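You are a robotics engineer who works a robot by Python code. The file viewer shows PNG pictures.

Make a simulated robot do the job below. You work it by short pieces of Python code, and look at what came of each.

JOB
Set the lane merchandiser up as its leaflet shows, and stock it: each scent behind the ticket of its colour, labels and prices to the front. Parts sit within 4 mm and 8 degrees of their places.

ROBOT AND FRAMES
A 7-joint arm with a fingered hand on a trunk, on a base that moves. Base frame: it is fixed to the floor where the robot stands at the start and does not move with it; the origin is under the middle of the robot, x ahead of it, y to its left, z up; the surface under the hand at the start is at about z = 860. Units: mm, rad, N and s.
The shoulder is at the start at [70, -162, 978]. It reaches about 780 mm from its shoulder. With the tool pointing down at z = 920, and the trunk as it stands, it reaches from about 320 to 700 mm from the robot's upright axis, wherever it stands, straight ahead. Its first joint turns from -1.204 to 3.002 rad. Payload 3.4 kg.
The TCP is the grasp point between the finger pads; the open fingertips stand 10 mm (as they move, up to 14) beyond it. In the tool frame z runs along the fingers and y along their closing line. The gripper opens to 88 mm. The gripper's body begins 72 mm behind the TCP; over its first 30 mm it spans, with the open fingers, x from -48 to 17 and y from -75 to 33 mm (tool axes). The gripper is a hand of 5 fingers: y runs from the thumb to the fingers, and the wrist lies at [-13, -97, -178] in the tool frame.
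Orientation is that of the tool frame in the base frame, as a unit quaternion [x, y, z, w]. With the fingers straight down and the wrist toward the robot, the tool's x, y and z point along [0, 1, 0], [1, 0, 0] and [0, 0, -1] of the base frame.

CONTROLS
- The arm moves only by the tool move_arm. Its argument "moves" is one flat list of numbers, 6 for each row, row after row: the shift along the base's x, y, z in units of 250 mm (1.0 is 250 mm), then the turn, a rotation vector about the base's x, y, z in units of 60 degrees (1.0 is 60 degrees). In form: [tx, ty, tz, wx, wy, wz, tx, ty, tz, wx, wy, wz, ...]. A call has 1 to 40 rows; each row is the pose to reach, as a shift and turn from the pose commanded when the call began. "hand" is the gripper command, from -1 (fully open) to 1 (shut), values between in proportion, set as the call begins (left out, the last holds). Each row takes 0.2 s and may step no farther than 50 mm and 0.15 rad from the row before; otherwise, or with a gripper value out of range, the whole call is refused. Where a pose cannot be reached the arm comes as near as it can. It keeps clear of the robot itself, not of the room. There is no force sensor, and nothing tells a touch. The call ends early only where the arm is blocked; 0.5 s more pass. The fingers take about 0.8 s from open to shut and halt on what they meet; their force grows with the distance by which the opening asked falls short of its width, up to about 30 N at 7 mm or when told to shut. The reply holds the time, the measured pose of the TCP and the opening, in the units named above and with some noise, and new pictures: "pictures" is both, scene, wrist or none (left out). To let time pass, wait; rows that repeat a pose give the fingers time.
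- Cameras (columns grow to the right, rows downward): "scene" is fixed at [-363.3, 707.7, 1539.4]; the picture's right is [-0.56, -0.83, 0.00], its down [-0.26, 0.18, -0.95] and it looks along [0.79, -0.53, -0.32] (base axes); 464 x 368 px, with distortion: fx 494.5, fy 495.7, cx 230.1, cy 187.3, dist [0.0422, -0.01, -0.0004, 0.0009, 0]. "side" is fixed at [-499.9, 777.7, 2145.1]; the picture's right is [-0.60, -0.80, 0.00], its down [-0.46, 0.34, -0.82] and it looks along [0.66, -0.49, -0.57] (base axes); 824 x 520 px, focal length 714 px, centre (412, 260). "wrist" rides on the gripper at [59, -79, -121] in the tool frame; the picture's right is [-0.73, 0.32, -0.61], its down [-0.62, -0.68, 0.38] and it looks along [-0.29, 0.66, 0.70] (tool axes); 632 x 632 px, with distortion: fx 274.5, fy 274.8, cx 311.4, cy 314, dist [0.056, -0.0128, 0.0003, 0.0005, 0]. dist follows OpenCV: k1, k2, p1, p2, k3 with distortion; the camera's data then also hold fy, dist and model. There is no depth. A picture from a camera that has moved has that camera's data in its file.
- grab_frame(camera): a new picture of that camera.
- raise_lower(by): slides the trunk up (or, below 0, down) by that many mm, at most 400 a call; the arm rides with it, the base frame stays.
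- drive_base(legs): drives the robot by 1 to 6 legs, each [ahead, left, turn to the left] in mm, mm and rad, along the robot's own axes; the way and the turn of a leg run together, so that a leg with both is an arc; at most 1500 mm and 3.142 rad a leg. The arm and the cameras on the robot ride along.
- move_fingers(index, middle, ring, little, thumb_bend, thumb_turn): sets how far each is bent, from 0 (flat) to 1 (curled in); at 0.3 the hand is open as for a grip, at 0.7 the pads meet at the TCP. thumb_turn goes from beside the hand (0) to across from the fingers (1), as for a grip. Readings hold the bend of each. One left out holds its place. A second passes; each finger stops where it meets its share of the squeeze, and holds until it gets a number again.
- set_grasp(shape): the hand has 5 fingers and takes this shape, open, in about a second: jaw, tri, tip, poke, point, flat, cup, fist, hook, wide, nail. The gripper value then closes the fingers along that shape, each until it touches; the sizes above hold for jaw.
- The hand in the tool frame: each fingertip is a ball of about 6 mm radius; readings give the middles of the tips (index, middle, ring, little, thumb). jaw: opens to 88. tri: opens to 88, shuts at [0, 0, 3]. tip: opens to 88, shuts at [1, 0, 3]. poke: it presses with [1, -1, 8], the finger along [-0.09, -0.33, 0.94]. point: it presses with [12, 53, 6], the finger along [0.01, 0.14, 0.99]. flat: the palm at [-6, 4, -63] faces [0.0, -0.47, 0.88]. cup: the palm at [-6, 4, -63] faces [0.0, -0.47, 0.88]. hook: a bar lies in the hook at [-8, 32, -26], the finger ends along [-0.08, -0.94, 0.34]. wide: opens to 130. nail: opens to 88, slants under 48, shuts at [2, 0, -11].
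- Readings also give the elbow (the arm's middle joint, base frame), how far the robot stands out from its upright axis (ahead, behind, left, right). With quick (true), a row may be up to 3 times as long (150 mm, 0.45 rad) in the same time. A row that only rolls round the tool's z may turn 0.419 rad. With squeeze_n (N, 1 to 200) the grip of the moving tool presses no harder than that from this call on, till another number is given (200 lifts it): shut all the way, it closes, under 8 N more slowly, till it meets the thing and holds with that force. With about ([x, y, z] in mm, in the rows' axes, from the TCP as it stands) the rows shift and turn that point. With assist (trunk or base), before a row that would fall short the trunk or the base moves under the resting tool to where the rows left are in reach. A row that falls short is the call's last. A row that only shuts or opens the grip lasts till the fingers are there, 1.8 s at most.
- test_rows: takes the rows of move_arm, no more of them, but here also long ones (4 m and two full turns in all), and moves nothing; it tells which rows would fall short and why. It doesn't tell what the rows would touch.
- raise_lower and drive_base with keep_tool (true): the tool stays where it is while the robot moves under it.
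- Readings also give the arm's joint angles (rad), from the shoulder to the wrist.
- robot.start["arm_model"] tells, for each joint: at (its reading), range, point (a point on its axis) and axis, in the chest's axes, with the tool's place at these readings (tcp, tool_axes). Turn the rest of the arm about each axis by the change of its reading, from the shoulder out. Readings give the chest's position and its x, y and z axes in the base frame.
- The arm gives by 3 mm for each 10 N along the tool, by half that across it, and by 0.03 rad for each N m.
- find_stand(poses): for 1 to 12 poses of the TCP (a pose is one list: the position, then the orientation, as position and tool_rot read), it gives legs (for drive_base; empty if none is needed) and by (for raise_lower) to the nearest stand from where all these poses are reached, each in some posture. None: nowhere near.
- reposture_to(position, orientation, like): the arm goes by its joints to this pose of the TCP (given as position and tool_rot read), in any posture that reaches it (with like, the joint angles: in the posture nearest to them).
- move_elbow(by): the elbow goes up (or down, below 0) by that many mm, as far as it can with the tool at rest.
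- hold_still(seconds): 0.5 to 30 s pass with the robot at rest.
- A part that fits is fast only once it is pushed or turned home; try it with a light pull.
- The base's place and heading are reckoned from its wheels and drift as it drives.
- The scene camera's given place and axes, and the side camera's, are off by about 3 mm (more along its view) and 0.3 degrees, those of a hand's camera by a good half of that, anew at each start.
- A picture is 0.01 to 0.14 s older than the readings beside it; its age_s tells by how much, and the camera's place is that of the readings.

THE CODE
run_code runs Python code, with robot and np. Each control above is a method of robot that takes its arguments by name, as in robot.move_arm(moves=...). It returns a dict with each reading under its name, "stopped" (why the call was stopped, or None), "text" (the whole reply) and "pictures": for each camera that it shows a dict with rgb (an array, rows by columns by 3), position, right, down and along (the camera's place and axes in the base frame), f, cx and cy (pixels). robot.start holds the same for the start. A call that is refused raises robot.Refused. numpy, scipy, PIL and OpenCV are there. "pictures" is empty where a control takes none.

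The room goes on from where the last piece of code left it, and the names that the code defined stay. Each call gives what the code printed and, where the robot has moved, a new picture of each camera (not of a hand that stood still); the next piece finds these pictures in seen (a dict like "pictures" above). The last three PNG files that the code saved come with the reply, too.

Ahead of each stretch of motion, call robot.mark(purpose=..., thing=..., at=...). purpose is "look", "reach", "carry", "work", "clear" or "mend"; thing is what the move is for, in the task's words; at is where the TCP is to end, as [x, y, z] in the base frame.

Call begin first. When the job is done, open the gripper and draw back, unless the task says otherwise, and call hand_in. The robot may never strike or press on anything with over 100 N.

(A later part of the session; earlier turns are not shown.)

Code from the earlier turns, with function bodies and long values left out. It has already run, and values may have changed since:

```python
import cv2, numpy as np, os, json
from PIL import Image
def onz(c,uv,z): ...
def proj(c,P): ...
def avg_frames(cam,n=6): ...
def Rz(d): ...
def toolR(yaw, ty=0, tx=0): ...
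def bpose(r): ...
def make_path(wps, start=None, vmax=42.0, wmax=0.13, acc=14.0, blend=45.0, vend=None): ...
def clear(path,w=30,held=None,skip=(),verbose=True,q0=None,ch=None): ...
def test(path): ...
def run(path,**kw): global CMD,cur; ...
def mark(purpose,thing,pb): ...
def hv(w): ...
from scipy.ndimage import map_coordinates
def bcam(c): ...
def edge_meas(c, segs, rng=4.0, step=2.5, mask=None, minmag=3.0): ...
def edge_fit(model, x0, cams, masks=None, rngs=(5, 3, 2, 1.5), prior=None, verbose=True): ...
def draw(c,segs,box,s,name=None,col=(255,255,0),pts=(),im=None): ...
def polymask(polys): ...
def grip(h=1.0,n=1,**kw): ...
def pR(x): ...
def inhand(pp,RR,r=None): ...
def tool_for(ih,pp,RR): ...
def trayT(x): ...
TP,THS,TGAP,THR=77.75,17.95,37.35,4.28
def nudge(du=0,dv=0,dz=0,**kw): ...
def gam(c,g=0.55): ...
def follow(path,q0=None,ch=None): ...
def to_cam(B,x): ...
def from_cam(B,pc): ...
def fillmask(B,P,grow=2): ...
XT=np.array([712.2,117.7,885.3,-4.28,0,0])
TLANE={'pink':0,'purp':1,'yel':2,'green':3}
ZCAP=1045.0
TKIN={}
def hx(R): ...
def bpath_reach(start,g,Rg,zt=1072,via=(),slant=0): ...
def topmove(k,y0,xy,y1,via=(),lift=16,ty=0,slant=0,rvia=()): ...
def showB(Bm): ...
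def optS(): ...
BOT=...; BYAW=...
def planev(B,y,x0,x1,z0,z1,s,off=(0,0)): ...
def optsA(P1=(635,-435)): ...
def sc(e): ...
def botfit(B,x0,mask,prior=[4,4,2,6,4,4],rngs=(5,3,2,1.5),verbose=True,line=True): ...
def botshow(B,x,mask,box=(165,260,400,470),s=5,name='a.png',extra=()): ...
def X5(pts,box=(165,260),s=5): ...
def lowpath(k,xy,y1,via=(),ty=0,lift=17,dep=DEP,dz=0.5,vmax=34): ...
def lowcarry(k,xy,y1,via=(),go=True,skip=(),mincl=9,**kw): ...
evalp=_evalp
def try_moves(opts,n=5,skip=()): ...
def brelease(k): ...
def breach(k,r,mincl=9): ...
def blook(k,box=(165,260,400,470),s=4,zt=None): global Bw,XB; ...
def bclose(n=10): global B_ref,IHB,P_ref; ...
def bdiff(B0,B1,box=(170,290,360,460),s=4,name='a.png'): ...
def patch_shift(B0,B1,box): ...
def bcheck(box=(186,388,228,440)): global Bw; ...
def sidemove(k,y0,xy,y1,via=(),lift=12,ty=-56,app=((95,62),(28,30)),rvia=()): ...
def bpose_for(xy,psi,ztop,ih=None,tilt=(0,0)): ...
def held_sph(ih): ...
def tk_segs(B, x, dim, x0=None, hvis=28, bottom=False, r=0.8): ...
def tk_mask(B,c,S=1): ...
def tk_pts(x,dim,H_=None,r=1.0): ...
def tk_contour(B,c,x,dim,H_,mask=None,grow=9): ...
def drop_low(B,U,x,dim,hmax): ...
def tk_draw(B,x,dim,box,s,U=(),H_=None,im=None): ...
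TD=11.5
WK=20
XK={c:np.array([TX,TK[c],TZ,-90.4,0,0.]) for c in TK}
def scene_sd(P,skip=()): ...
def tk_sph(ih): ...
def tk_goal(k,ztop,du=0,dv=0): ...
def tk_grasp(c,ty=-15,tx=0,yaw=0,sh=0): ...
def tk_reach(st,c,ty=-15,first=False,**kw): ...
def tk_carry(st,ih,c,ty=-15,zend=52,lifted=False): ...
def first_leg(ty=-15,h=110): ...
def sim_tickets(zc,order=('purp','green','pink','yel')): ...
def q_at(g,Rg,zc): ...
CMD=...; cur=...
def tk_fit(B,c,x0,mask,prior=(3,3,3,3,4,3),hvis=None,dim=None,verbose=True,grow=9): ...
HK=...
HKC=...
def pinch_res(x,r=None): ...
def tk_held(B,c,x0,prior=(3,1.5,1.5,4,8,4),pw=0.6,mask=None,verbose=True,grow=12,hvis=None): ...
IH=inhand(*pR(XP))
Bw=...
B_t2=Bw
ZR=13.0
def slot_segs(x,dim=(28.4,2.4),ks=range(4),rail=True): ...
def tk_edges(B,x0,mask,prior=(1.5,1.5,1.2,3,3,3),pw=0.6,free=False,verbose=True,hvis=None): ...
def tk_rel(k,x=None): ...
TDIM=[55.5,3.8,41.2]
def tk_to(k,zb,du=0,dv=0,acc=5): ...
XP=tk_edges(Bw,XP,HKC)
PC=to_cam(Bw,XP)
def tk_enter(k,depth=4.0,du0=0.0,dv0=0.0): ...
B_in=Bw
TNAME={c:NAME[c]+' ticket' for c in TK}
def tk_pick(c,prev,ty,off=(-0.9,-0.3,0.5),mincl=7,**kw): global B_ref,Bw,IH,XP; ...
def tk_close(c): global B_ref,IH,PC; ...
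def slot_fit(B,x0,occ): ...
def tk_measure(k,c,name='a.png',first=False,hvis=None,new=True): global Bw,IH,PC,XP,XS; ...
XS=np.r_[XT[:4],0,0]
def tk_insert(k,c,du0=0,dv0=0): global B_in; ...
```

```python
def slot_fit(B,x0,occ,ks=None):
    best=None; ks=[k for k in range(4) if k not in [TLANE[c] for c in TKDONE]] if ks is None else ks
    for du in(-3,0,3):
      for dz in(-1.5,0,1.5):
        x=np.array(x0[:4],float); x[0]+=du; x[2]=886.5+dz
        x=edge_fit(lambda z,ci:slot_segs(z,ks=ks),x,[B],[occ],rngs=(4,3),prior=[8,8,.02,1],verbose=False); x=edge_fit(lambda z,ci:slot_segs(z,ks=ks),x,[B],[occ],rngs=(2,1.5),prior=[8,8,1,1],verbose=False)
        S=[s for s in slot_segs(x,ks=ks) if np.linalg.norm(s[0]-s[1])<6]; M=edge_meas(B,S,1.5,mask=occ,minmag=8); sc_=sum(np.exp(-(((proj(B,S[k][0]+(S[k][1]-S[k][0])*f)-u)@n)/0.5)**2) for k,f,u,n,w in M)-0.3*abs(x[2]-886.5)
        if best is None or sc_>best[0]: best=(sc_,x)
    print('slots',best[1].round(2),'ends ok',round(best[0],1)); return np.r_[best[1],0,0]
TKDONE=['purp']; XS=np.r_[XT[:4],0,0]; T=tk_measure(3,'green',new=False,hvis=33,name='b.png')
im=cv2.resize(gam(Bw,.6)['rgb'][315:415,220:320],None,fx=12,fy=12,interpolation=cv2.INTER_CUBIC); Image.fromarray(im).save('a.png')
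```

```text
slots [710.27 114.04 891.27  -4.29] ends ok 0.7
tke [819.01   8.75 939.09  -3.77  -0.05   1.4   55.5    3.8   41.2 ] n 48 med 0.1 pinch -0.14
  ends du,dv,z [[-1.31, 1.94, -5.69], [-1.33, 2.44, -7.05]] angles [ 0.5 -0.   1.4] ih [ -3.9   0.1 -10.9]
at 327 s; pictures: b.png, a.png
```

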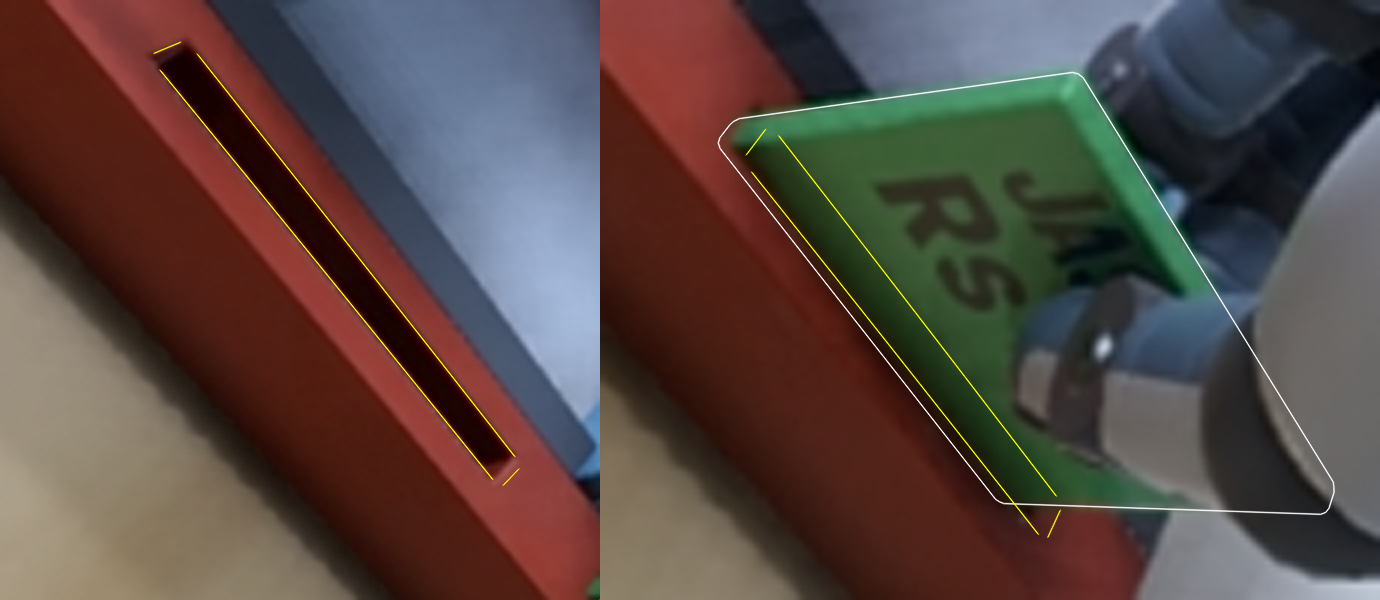

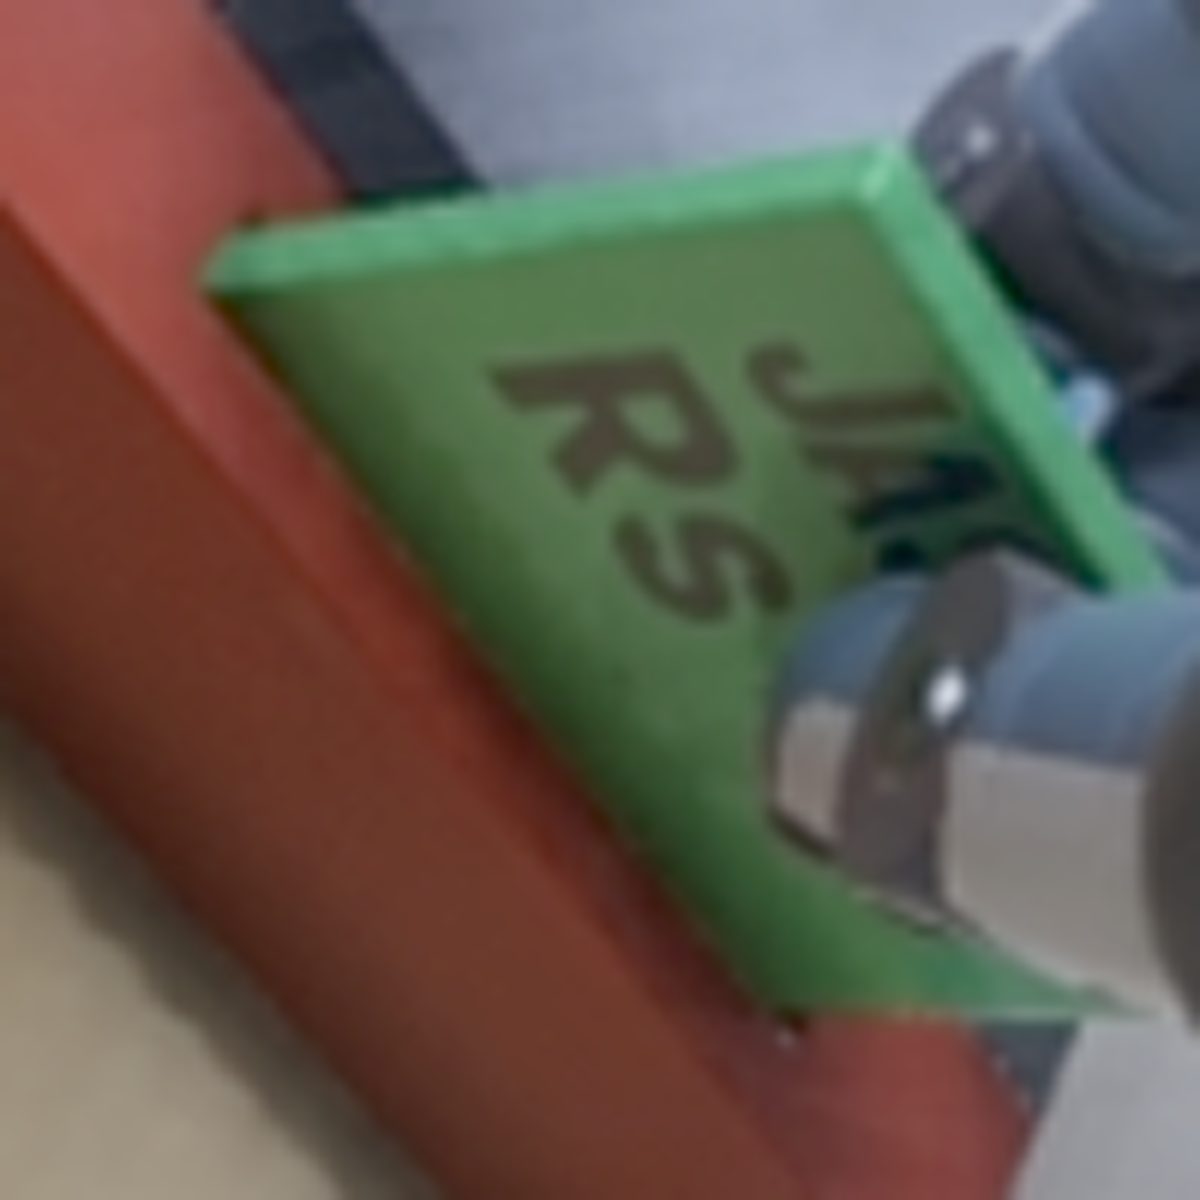

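```python
def slot_segs2(x,ks):
    S=slot_segs(x,ks=ks); return S+[s for s in S if np.linalg.norm(s[0]-s[1])<6]*7
def slot_fit(B,x0,occ,ks=None):
    best=None; ks=[k for k in range(4) if k not in [TLANE[c] for c in TKDONE]] if ks is None else ks
    for du in(-2.5,0,2.5):
        x=np.array(x0[:4],float); x[0]+=du; x[2]=886.6
        x=edge_fit(lambda z,ci:slot_segs2(z,ks),x,[B],[occ],rngs=(4,3),prior=[8,8,.02,1],verbose=False); x=edge_fit(lambda z,ci:slot_segs2(z,ks),x,[B],[occ],rngs=(2,1.5),prior=[8,8,.4,1],verbose=False)
        S=[s for s in slot_segs(x,ks=ks) if np.linalg.norm(s[0]-s[1])<6]; M=edge_meas(B,S,1.5,mask=occ,minmag=8); sc_=sum(np.exp(-(((proj(B,S[k][0]+(S[k][1]-S[k][0])*f)-u)@n)/0.5)**2) for k,f,u,n,w in M)-0.3*abs(x[2]-886.5)
        if best is None or sc_>best[0]: best=(sc_,x)
    print('slots',best[1].round(2),'ends ok',round(best[0],1)); return np.r_[best[1],0,0]
XS=np.r_[711,116.4,886.6,-4.22,0,0]; T=tk_measure(3,'green',new=False,hvis=33,name='b.png')
```

```text
slots [710.05 116.52 887.89  -4.3 ] ends ok 3.4
tke [818.93   8.68 939.16  -3.71  -0.08   1.42  55.5    3.8   41.2 ] n 49 med 0.1 pinch -0.06
  ends du,dv,z [[-0.99, -0.64, -2.22], [-1.01, -0.08, -3.6]] angles [ 0.6 -0.1  1.4] ih [ -3.9   0.  -11. ]
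at 327 s; pictures: b.png
```

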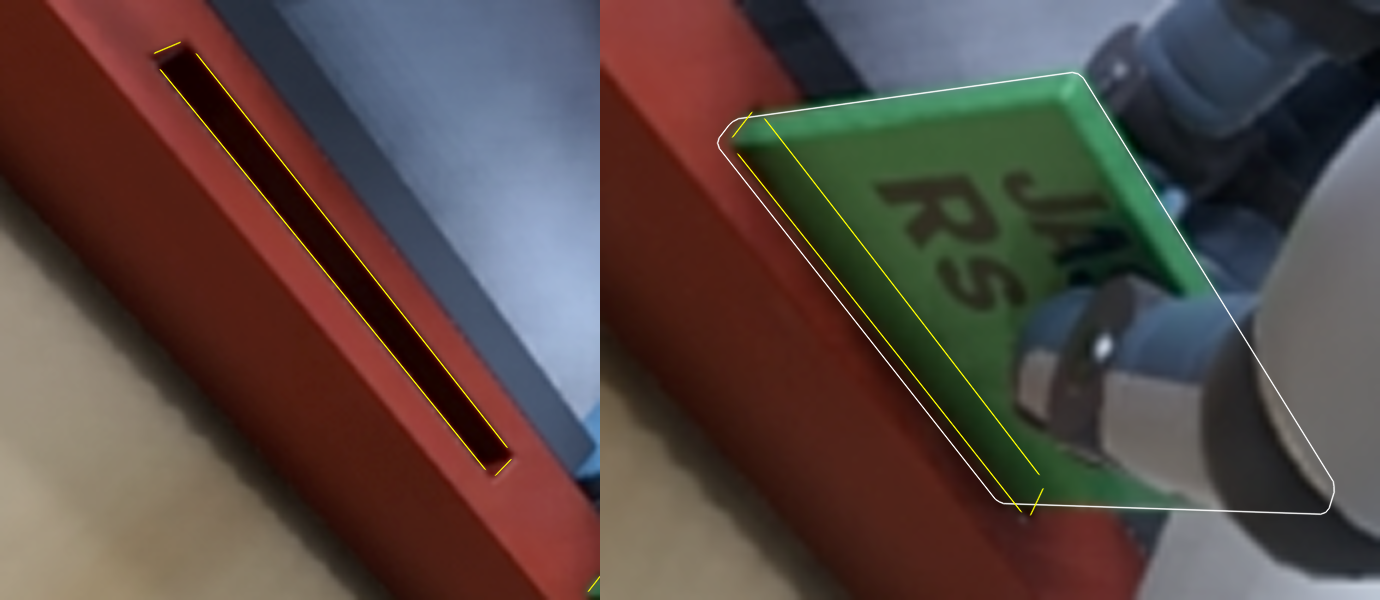

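```python
B0=Bw; Rt=Rz(XS[3]); p=CMD[0]+Rt@[0.9,0.2,0]
mark('work','Jasmine ticket',CMD[0]-[0,0,10]); run([(p,CMD[1]),(p-[0,0,1.5],CMD[1]),(p-[0,0,3.5],CMD[1])]); T=tk_measure(3,'green',hvis=30); print(patch_shift(B0,Bw,(255,330,292,365)))
```

```text
t 327.5 stop None b [818.9   9.2 923.3] err [-1.5 -0.1 -0.6] [ 0.19 -0.09 -0.11] w 2.1 q [ 1.25  0.4  -1.72  1.03  1.84 -0.5  -1.1 ] el [ 589. -253. 1193.] ch 1291.0
slots [712.46 116.27 886.69  -4.27] ends ok 3.7
tke [821.48   8.25 933.87  -4.54   0.96  -0.06  55.5    3.8   41.2 ] n 44 med 0.09 pinch 0.27
  ends du,dv,z [[0.17, 0.32, -7.05], [0.17, 0.05, -6.99]] angles [-0.3  1.  -0.1] ih [-6.1 -0.8 -9. ]
[ 0.   -0.17  0.93]
at 327 s; pictures: scene, wrist, side, a.png
```

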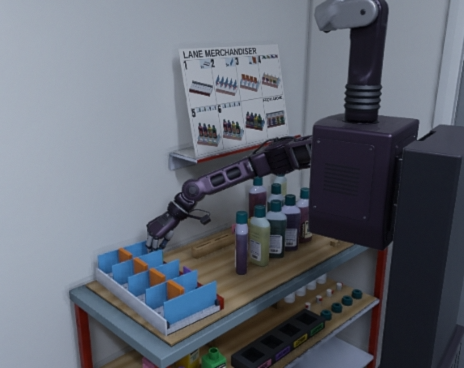

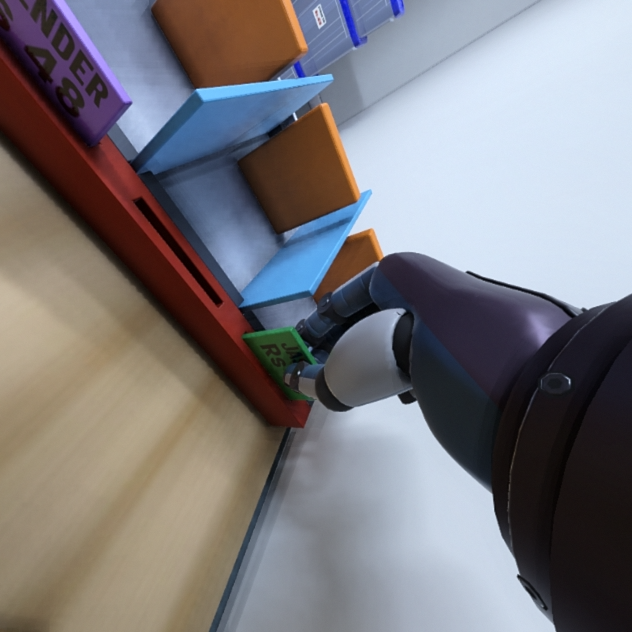

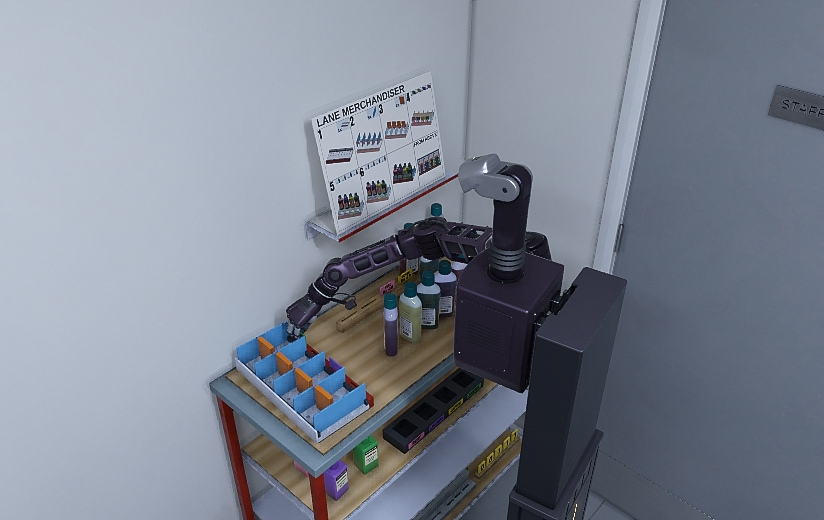

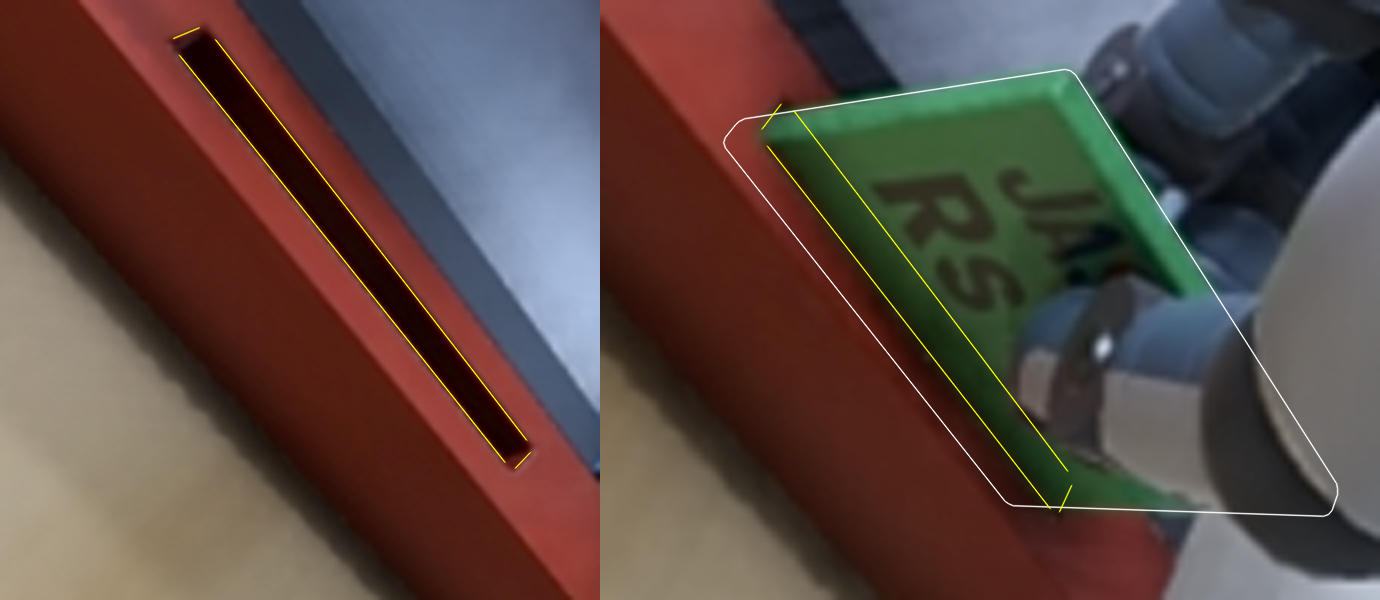

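```python
B0=Bw; nudge(dz=-7.0,acc=3); T=tk_measure(3,'green',hvis=25); print(patch_shift(B0,Bw,(255,330,292,365)))
out=[]; p=CMD[0]
for c in('pink','yel'):
 g,Rg=tk_grasp(c,-15)
 for t2 in(-12,-8,-4):
  for x2,x3,yw2 in((765,778,55),(760,765,48)):
   for y3,z3 in((-24,950),(-30,944)):
     cc=make_path([(p+[0,0,27],CMD[1],10),(p+[-6,-26,28],CMD[1],14),(np.array([x3,y3-3,z3]),toolR(82,t2-3),25),(np.array([x2,-50,962.]),toolR(yw2,t2),35),(np.array([786,-115,968.]),toolR(10,(t2-15)/2),50),(g+[-1,14,42],Rg,22),(g+[0,0,18],Rg,8),(g,Rg)],acc=12,vend=(22,10))
     e=evalp(cc[2:],WK,None,('top','t'+c,'bar'),follow(cc[:2])[-1][0])
     if e: out.append((min((e['cl']+1)/12,(e['m']-0.05)/0.15,(0.62-e['dq'])/0.2),c,t2,x2,x3,y3,'cl %d %s m %.2f dq %.2f n %d'%(e['cl'],e['k'],e['m'],e['dq'],e['n']),e['qe'],cc))
out.sort(key=lambda x:-x[0])
for x in out[:8]: print('    %.2f'%x[0],*x[1:-1])
clear(out[0][-1],WK,None,('top',))
```

```text
t 328.5 stop None b [820.4   8.8 917.8] err [ 0.1 -0.5  0.9] [ 0.36 -0.11 -0.43] w 2.2 q [ 1.23  0.39 -1.7   1.    1.85 -0.51 -1.13] el [ 588. -253. 1187.] ch 1290.6
slots [711.8  115.82 887.21  -4.26] ends ok 3.7
tke [821.26   7.79 928.37  -4.88   1.43  -0.53  55.5    3.8   41.2 ] n 36 med 0.08 pinch 0.35
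  ends du,dv,z [[0.96, 0.83, -13.28], [0.95, 0.21, -12.76]] angles [-0.6  1.4 -0.5] ih [-4.4 -0.8 -9.6]
[ 1.   -0.67  0.85]
    0.75 pink -12 765 778 -24 cl 8 tgreen m 0.22 dq 0.40 n 20 [ 1.23  0.96 -1.77  1.53  0.58 -0.95  1.17]
    0.75 pink -12 765 778 -30 cl 8 tgreen m 0.21 dq 0.40 n 20 [ 1.23  0.96 -1.76  1.53  0.58 -0.95  1.17]
    0.75 pink -12 760 765 -24 cl 8 tgreen m 0.20 dq 0.46 n 20 [ 1.21  0.96 -1.74  1.53  0.57 -0.96  1.16]
    0.75 pink -12 760 765 -30 cl 8 tgreen m 0.20 dq 0.44 n 20 [ 1.21  0.96 -1.73  1.53  0.57 -0.96  1.16]
    0.75 pink -8 765 778 -24 cl 8 tgreen m 0.27 dq 0.36 n 20 [ 1.28  0.95 -1.85  1.53  0.59 -0.93  1.21]
    0.75 pink -8 765 778 -30 cl 8 tgreen m 0.27 dq 0.37 n 20 [ 1.28  0.95 -1.84  1.53  0.59 -0.94  1.21]
    0.75 pink -8 760 765 -24 cl 8 tgreen m 0.26 dq 0.36 n 20 [ 1.26  0.95 -1.81  1.53  0.58 -0.94  1.19]
    0.75 pink -8 760 765 -30 cl 8 tgreen m 0.26 dq 0.37 n 20 [ 1.26  0.95 -1.81  1.53  0.58 -0.94  1.19]
rows 22 clear: hand-tgreen 5@1, hand-div3 7@0, hand-tpink 7@20, hand-bar 10@21, hand-ledge 10@2, arm-ledge 12@1
  min margin 0.22, max dq 0.40 q end [ 1.23  0.96 -1.77  1.53  0.58 -0.95  1.17] elbow [ 526. -411. 1218.]
at 329 s; pictures: scene, wrist, side, a.png
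```

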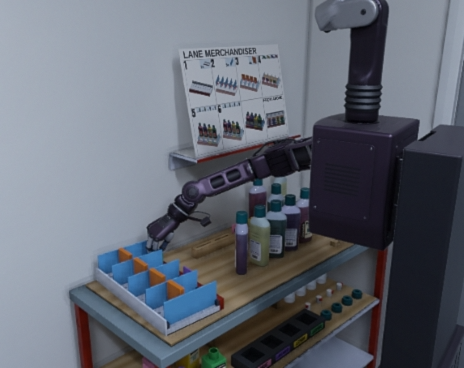

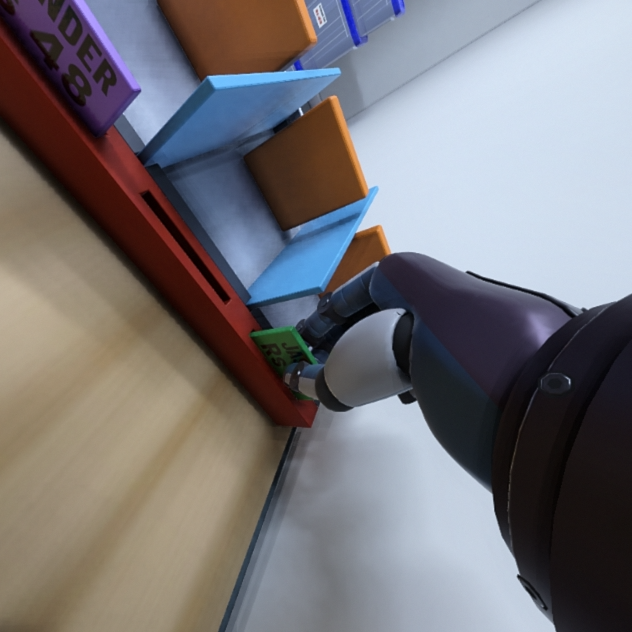

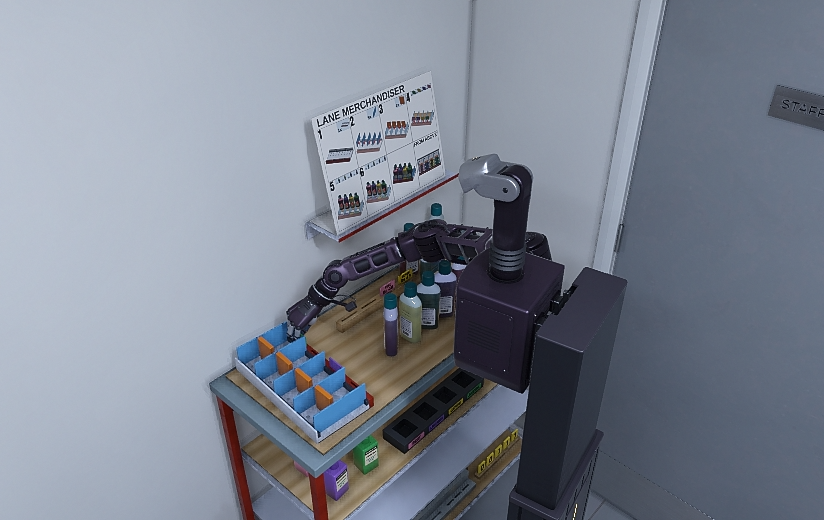

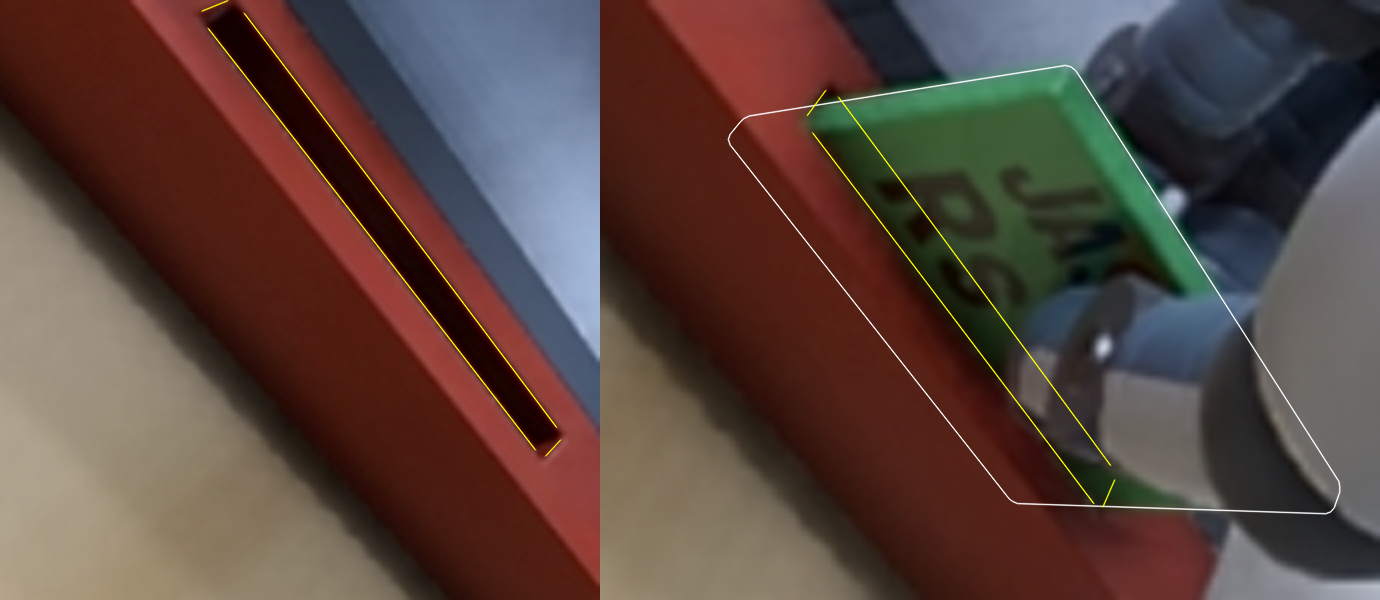

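```python
TKDONE=['purp','green']
def tk_go(c,prev,r,mincl=6):
    global Bw
    XKc=XK[c].copy(); e=evalp(r[2:],WK,None,('top','t'+c,'bar'),follow(r[:2])[-1][0]); print(e); clear(r,WK,None,('top','t'+c))
    if not(e['cl']>=mincl and e['m']>0.12 and test(r)): return False
    mark('clear',TNAME[prev],CMD[0]+[0,0,25]); grip(hv(WK))
    mark('reach',TNAME[c],r[-1][0]); run(r)
    Bw=bcam(avg_frames('wrist',4)); x=tk_edges(Bw,XKc,HK,prior=(2,2,.7,1,1,.5),pw=0,hvis=26); p,R=bpose(cur); d=R.T@(x[:3]-[0,0,TD]-p)-[0,0,3]; print('in tool',d.round(1)); XK[c]=x
    Image.fromarray(tk_draw(Bw,x,TDIM,(225,285,365,435),5,(),29)).save('a.png'); return d
g,Rg=tk_grasp('pink',-15); g=g+[-0.3,-0.3,0.5]; t2=-8
r=make_path([(p+[0,0,29],CMD[1],8),(p+[-6,-26,30],CMD[1],14),(np.array([778,-27,950]),toolR(82,t2-3),25),(np.array([765,-50,962.]),toolR(55,t2),35),(np.array([786,-115,968.]),toolR(10,(t2-15)/2),50),(g+[-1,14,42],Rg,22),(g+[0,0,18],Rg,8),(g,Rg)],acc=12,vend=(22,10))
d=tk_go('pink','green',r)
```

```text
{'cl': 8, 'k': 'ledge', 'm': np.float64(0.27), 'dq': np.float64(0.36), 'q2': np.float64(0.97), 'n': 20, 'qe': array([ 1.28,  0.95, -1.85,  1.54,  0.59, -0.94,  1.21])}
rows 22 clear: hand-tgreen 6@0, hand-div3 7@0, hand-ledge 8@2, hand-bar 11@21, arm-ledge 11@1, hand-rail 13@0
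  min margin 0.27, max dq 0.36 q end [ 1.28  0.95 -1.85  1.54  0.59 -0.94  1.21] elbow [ 529. -410. 1226.]
  test: every row is in reach
t 330.0 stop None b [821.4   8.7 916. ] err [ 1.1 -0.6 -0.9] [ 0.2  -0.2  -0.22] w 20.6 q [ 1.23  0.39 -1.7   1.    1.85 -0.5  -1.14] el [ 590. -253. 1186.] ch 1291.3
  tips [[7.4, 15.9, 2.9], [-7.8, 16.2, 3.5], [-22.0, -6.0, -47.6], [-31.3, -6.1, -53.5], [0.4, -16.8, 2.1]] [0.61, 0.61, 0.95, 0.98, 0.61, 1.0]
t 334.8 stop None b [ 799.4 -297.5  918.4] err [ 0.9 -0.6 -1. ] [-0.02 -0.07 -0.05] w 20.6 q [ 1.28  0.95 -1.84  1.54  0.58 -0.94  1.21] el [ 528. -411. 1225.] ch 1291.0
tke [ 798.23 -297.3   927.49  -89.89   -0.     -0.08   55.5     3.8    41.2 ] n 9 med 0.03 pinch 0.75
in tool [ 0.8 -1.2 -0.7]
at 335 s; pictures: scene, wrist, side, a.png
```

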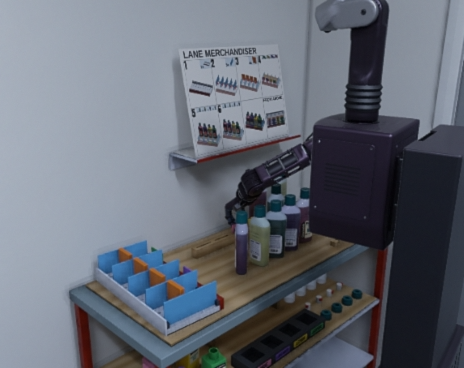

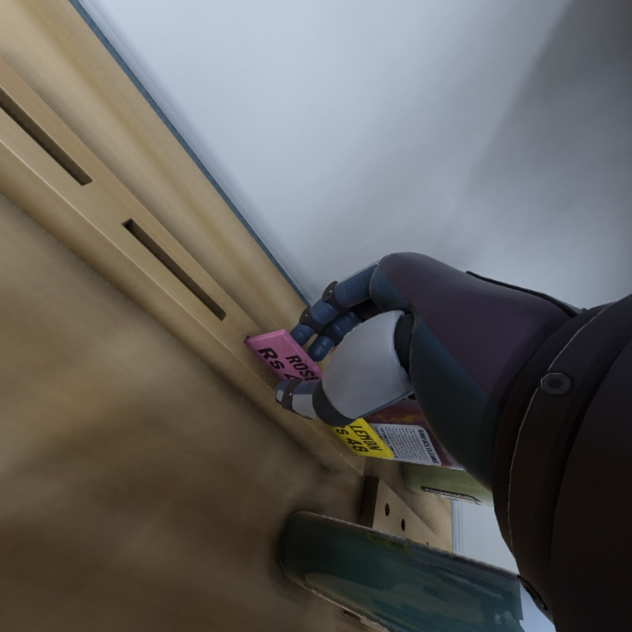

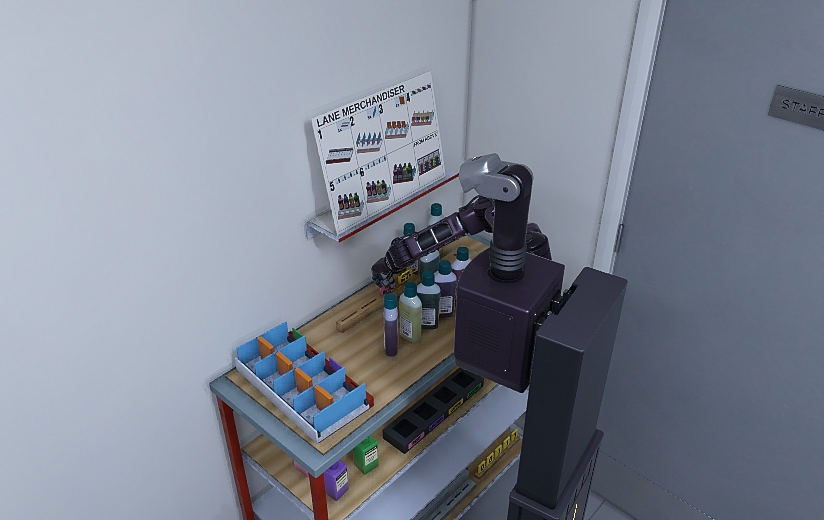

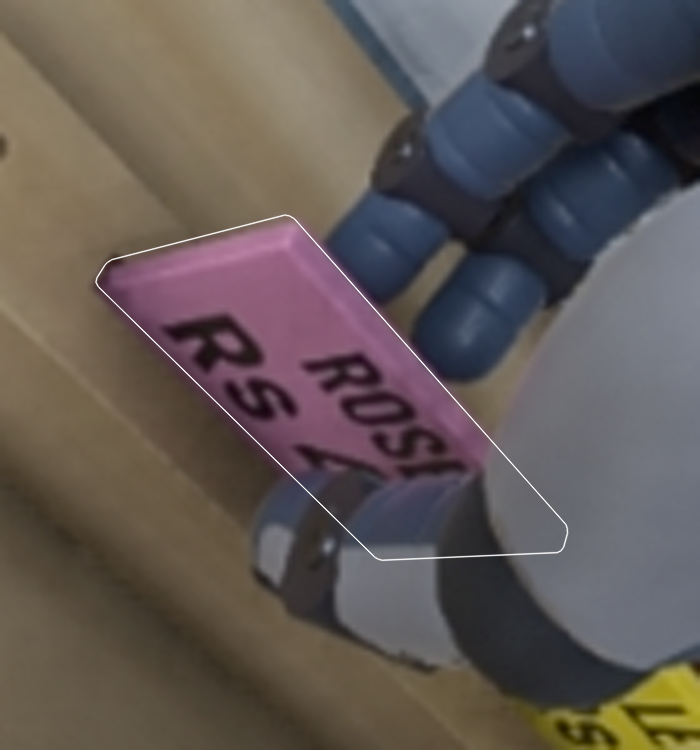

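```python
B_pinkt=Bw
x=np.r_[BOT['green2'],ZCAP,BYAW['green2']]; print(botfit(Bw,x,HK,prior=[5,5,.5,6],rngs=(4,3,2,1.5)))
tk_close('pink')
def tk_carry2(c,zb=7.0,ty=-15):
    k=TLANE[c]; s,Rs=tool_for(IH,*tk_goal(k,13+TDIM[2]+zb)); p=CMD[0]; P0=[(p+[0,0,dz],CMD[1]) for dz in(3,10)]
    w=[(np.r_[p[:2],948],CMD[1],12),(np.array([792,p[1]+70,962.]),toolR(2,ty),40)]
    if k==2: w+=[(np.array([785,-110,968.]),toolR(14,ty+3),50),(np.array([755,-40,962.]),toolR(58,ty+5),35),(s+[0,-8,14],Rs,10)]
    else: w+=[(np.array([778,-95,974.]),toolR(20,ty),60),(np.array([s[0]+40,-20,974.]),toolR(70,ty),40),(s+[0,-3,18],Rs,12)]
    return P0+make_path(w+[(s,Rs)],start=P0[-1],acc=11,vend=(16,10))
cc=tk_carry2('pink'); e=evalp(cc[4:],5,tk_sph(IH),('top','tpink','rail'),follow(cc[:4])[-1][0]); print(e); clear(cc[3:],5,tk_sph(IH),('top','tpink'))
if e['cl']>=8 and e['m']>0.13 and test(cc):
    mark('carry','Rose ticket',cc[-1][0]-[0,0,19]); run(cc); TKIN['pink']=1
    XS=np.r_[XT[:4],0,0]; T=tk_measure(0,'pink',first=True)
```

```text
fit [ 737.79 -406.16 1045.93  191.79] sd [0.14 0.23 0.07 0.72] n 149 med 0.36
[ 737.79 -406.16 1045.93  191.79]
t 336.5 stop None b [ 799.5 -297.3  918.8] err [ 1.  -0.5 -0.6] [ 0.05 -0.16 -0.04] w 1.7 q [ 1.28  0.95 -1.84  1.54  0.58 -0.94  1.21] el [ 528. -411. 1225.] ch 1291.0
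  tips [[7.1, 5.4, 3.0], [-6.7, 6.0, 3.3], [-21.0, -5.7, -50.8], [-30.1, -5.5, -56.5], [0.2, -6.9, 1.9]] [0.7, 0.7, 0.98, 0.99, 0.69, 1.0]
[-2.3 -0.6 -8.4]
{'cl': 11, 'k': 'div1', 'm': np.float64(0.26), 'dq': np.float64(0.08), 'q2': np.float64(0.94), 'n': 18, 'qe': array([ 1.39,  0.55, -2.06,  2.08,  0.5 , -0.66,  0.59])}
rows 19 clear: held-rail 7@18, held-div1 11@18, held-div0 11@18, hand-div0 15@18, held-tpurp 17@15, held-bar 18@0
  min margin 0.26, max dq 0.08 q end [ 1.39  0.55 -2.06  2.08  0.5  -0.66  0.59] elbow [ 591. -302. 1229.]
  test: every row is in reach
t 341.3 stop None b [587.5  26.5 938.5] err [-0.2 -1.8 -0. ] [ 0.42  0.   -0.22] w 2.5 q [ 1.4   0.55 -2.06  2.08  0.48 -0.65  0.61] el [ 590. -303. 1234.] ch 1290.2
slots [711.26 117.13 886.73  -4.32] ends ok 6.2
tke [587.95  26.91 949.3   -3.68  -1.71  -0.02  55.5    3.8   41.2 ] n 94 med 0.07 pinch -0.35
  ends du,dv,z [[0.49, -1.7, 8.38], [0.49, -1.08, 8.4]] angles [ 0.6 -1.7 -0. ] ih [ -3.2   0.5 -10.3]
at 341 s; pictures: scene, wrist, side, a.png
```

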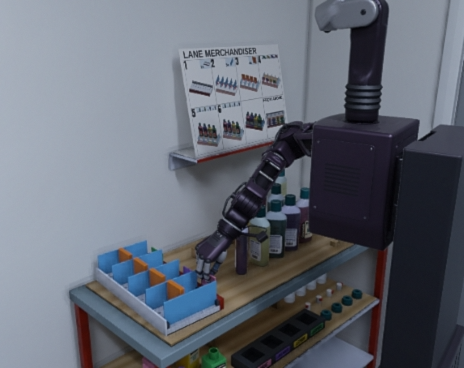

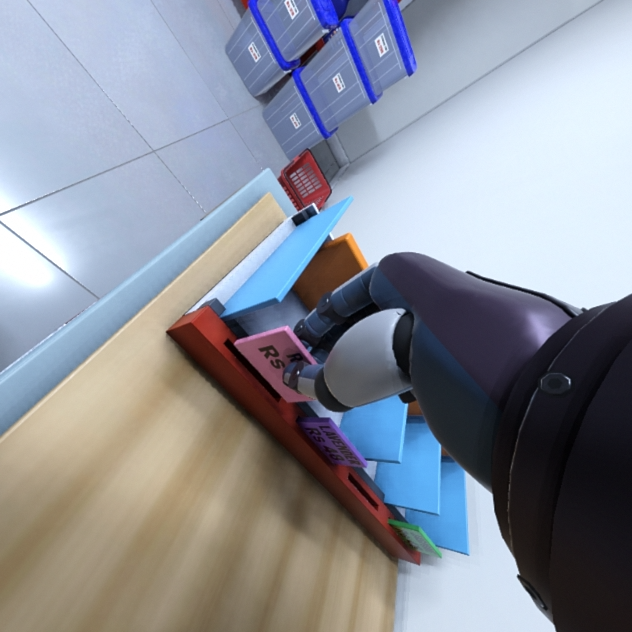

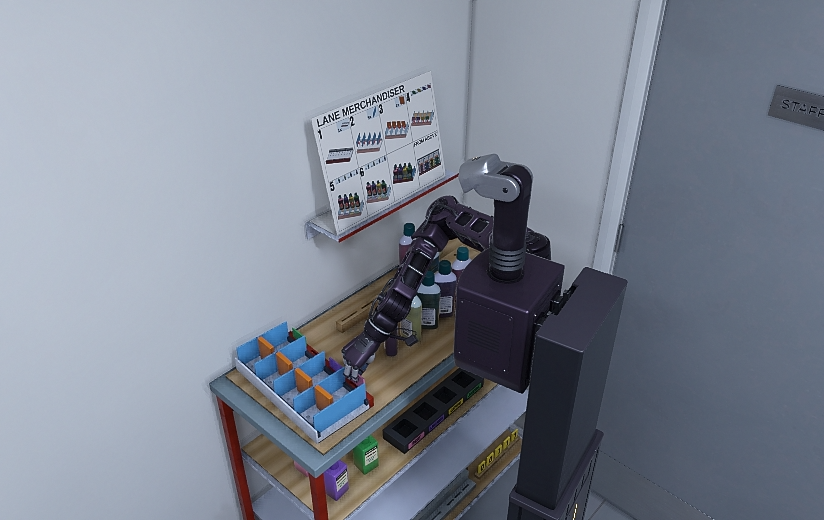

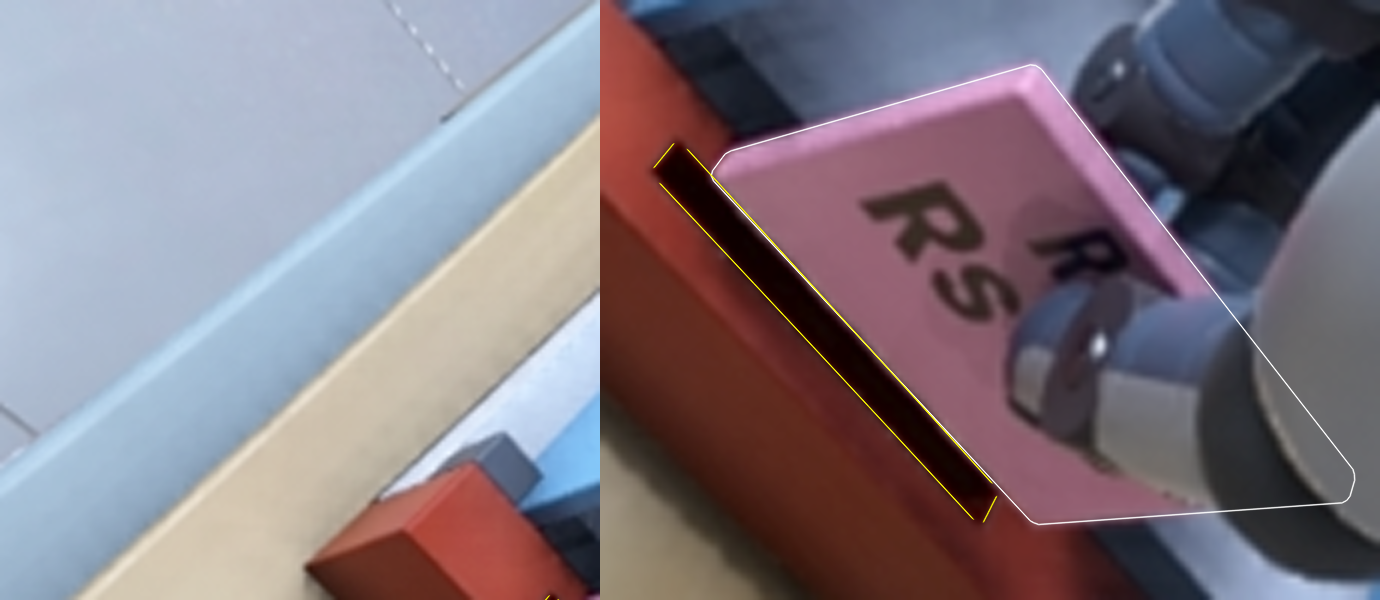

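```python
tk_to(0,1.7,du=0.1); T=tk_measure(0,'pink')
```

```text
move [-0.3  0.5 -6.6]
t 342.2 stop None b [589.3  28.3 930.9] err [ 1.9 -0.5 -1. ] [-0.29  0.02 -0.14] w 2.5 q [ 1.36  0.56 -2.05  2.06  0.44 -0.64  0.62] el [ 585. -305. 1223.] ch 1290.2
slots [711.43 118.11 885.51  -4.6 ] ends ok 4.5
tke [588.05  28.1  941.46  -3.71  -0.12  -0.15  55.5    3.8   41.2 ] n 91 med 0.05 pinch 0.02
  ends du,dv,z [[0.97, -1.03, 1.68], [0.97, -0.17, 1.82]] angles [ 0.9 -0.1 -0.1] ih [ -1.6   0.1 -10.5]
at 342 s; pictures: scene, wrist, side, a.png
```

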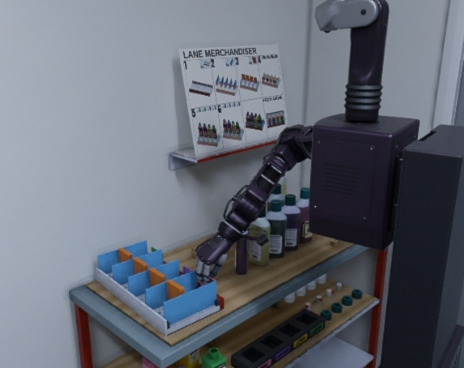

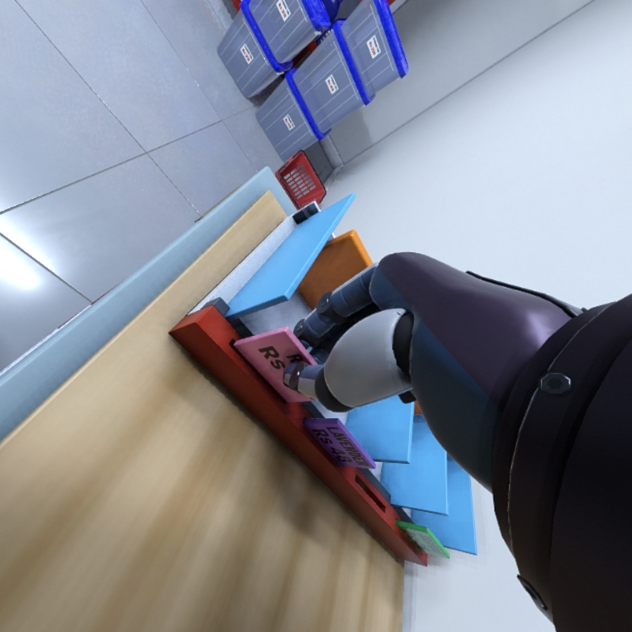

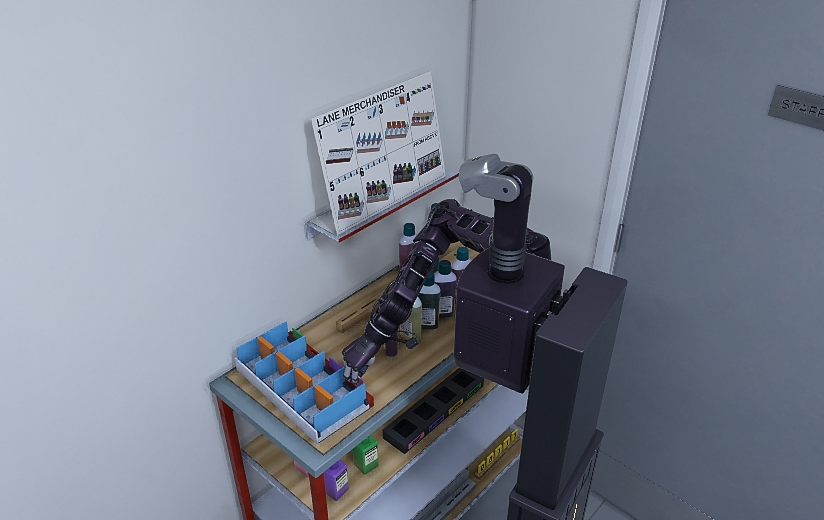

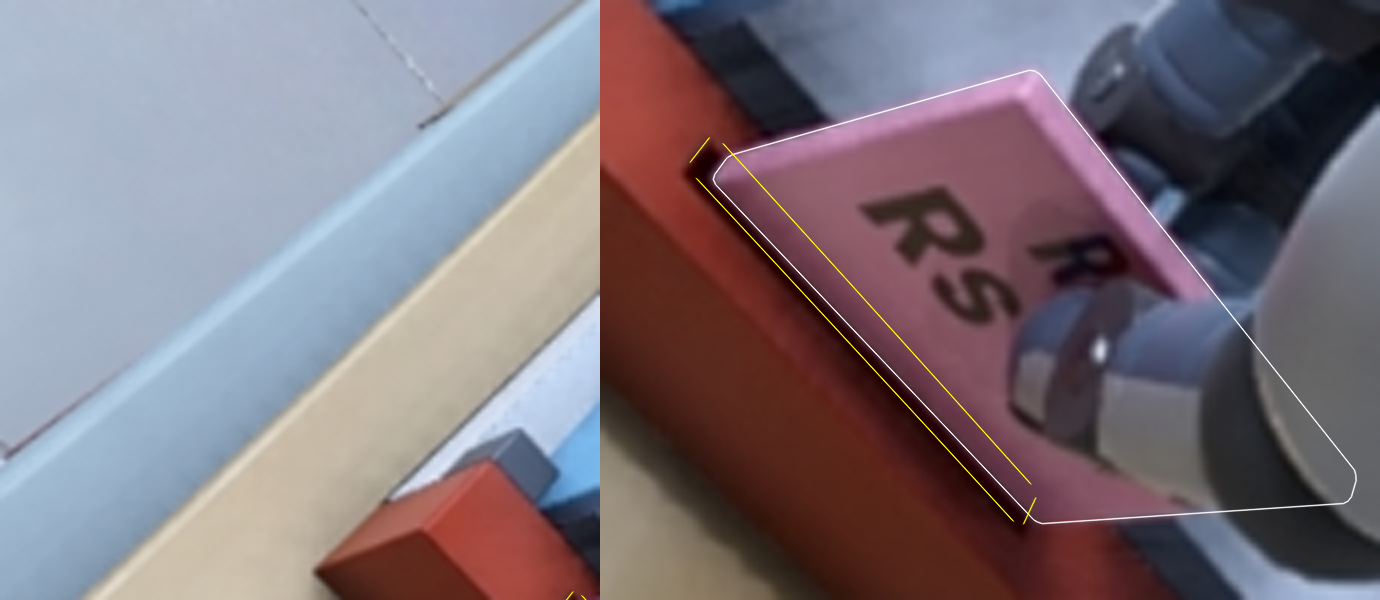

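```python
def rim_local(B,k,x=None):
    x=XS if x is None else x; f=trayT(x)[0]; u0=(k-1.5)*TP; I=cv2.GaussianBlur(B['rgb'].astype(np.float32),(0,0),0.3); Y=I@np.float32([.5,.35,.15])
    def cross(Pfun,ts,offs):
        U=proj(B,[[Pfun(t,o) for o in offs] for t in ts]); pr=map_coordinates(Y,[U[...,1],U[...,0]],order=3).mean(0); g=np.gradient(pr,offs); m=np.abs(offs)<1.6; i=np.argmin(np.where(m,g,9)); w=np.maximum(-g-0.6*-g[i],0)*(np.abs(offs-offs[i])<0.8); return (w*offs).sum()/w.sum()
    offs=np.arange(-3,3.01,0.1)
    a=[cross(lambda t,o:f(u0+t,-101.5+o,ZR),np.linspace(c-8,c+8,9),offs) for c in(-17,0,17)]; b=cross(lambda t,o:f(u0-28.4+o,-99.1+t,ZR),np.linspace(-1.3,1.3,4),offs)
    return np.round(a,2),round(b,2)
print('this',rim_local(Bw,0),'lane2',rim_local(Bw,2))
z_=np.r_[710.96,117.54,886.45,-4.2,0,0]; print('reference picture',rim_local(B_t2,1,z_),rim_local(B_t2,0,z_))
```

```text
this (array([-1.01, -0.95, -0.91]), np.float64(0.1)) lane2 (array([-0.12, -0.05, -0.05]), np.float64(0.31))
reference picture (array([-0.11, -0.1 , -0.03]), np.float64(0.02)) (array([0.05, 0.02, 0.03]), np.float64(-0.03))
at 342 s; pictures: none, as the robot has not moved
```

```python
def rail_segs(x,g):
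    f=trayT(np.r_[x[:4],0,0])[0]; vf,vb,u0,u1=g; S=[]
    for a in np.arange(-155,150,31): S.append((f(a,vf,ZR),f(a+29,vf,ZR)))
    E=[(f(u0,vf+2,ZR),f(u0,vb-2,ZR)),(f(u1,vf+2,ZR),f(u1,vb-2,ZR))]
    return S+E*3
fT=trayT(z_)[0]; Rt=trayT(z_)[2]
for uv in[(53,182),(87,171),(388,523),(389,503)]: print((Rt.T@(onz(B_t2,uv,z_[2]+ZR)-z_[:3])).round(1))
q=np.array([(Rt.T@(onz(B_t2,uv,z_[2]+ZR)-z_[:3])) for uv in[(53,182),(87,171),(388,523)]])
occ_=HKC|polymask([[(232,335),(290,322),(330,402),(284,404)]])
GR=edge_fit(lambda g,ci:rail_segs(z_,g),[q[0,1],q[1,1],q[0,0],-q[0,0]],[B_t2],[occ_],prior=[3,.01,3,3],rngs=(3,2,1.5))
def slot_fit(B,x0,occ,ks=None):
    best=None; ks=[k for k in range(4) if k not in [TLANE[c] for c in TKDONE]] if ks is None else ks; mod=lambda z,ci:slot_segs2(z,ks)+rail_segs(z,GR)
    for du in(-2.5,0,2.5):
        x=np.array(x0[:4],float); x[0]+=du; x[2]=886.6; x[3]=-4.25
        x=edge_fit(mod,x,[B],[occ],rngs=(4,3),prior=[8,8,.02,1],verbose=False); x=edge_fit(mod,x,[B],[occ],rngs=(2,1.5),prior=[8,8,.6,1],verbose=False)
        S=[s for s in slot_segs(x,ks=ks) if np.linalg.norm(s[0]-s[1])<6]+rail_segs(x,GR)[-2:]; M=edge_meas(B,S,1.5,mask=occ,minmag=5); sc_=sum(np.exp(-(((proj(B,S[k][0]+(S[k][1]-S[k][0])*f)-u)@n)/0.5)**2) for k,f,u,n,w in M)-0.3*abs(x[2]-886.5)
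        if best is None or sc_>best[0]: best=(sc_,x)
    print('slots',best[1].round(2),'ends ok',round(best[0],1)); return np.r_[best[1],0,0]
T=tk_measure(0,'pink',new=False); print(rim_local(Bw,0),rim_local(Bw,2))
draw(gam(Bw,.8),slot_segs(XS)+rail_segs(XS,GR),(160,295,445,580),4,'b.png');
```

```text
[-166.4 -106.7   13. ]
[-166.4  -91.7   13. ]
[ 168.9 -104.7   13. ]
[165.  -90.1  13. ]
fit [-106.59  -91.72 -166.7   167.12] sd [0.02 0.01 0.02 0.17] n 207 med 0.05
slots [711.54 118.1  885.13  -4.27] ends ok 11.4
tke [588.08  28.14 941.41  -3.73  -0.13  -0.15  55.5    3.8   41.2 ] n 91 med 0.05 pinch -0.02
  ends du,dv,z [[0.31, -0.17, 2.01], [0.31, 0.36, 2.15]] angles [ 0.5 -0.1 -0.2] ih [ -1.6   0.1 -10.5]
(array([ 0.01, -0.02, -0.14]), np.float64(-0.49)) (array([-0.01, -0.04, -0.13]), np.float64(0.2))
at 342 s; pictures: a.png, b.png
```

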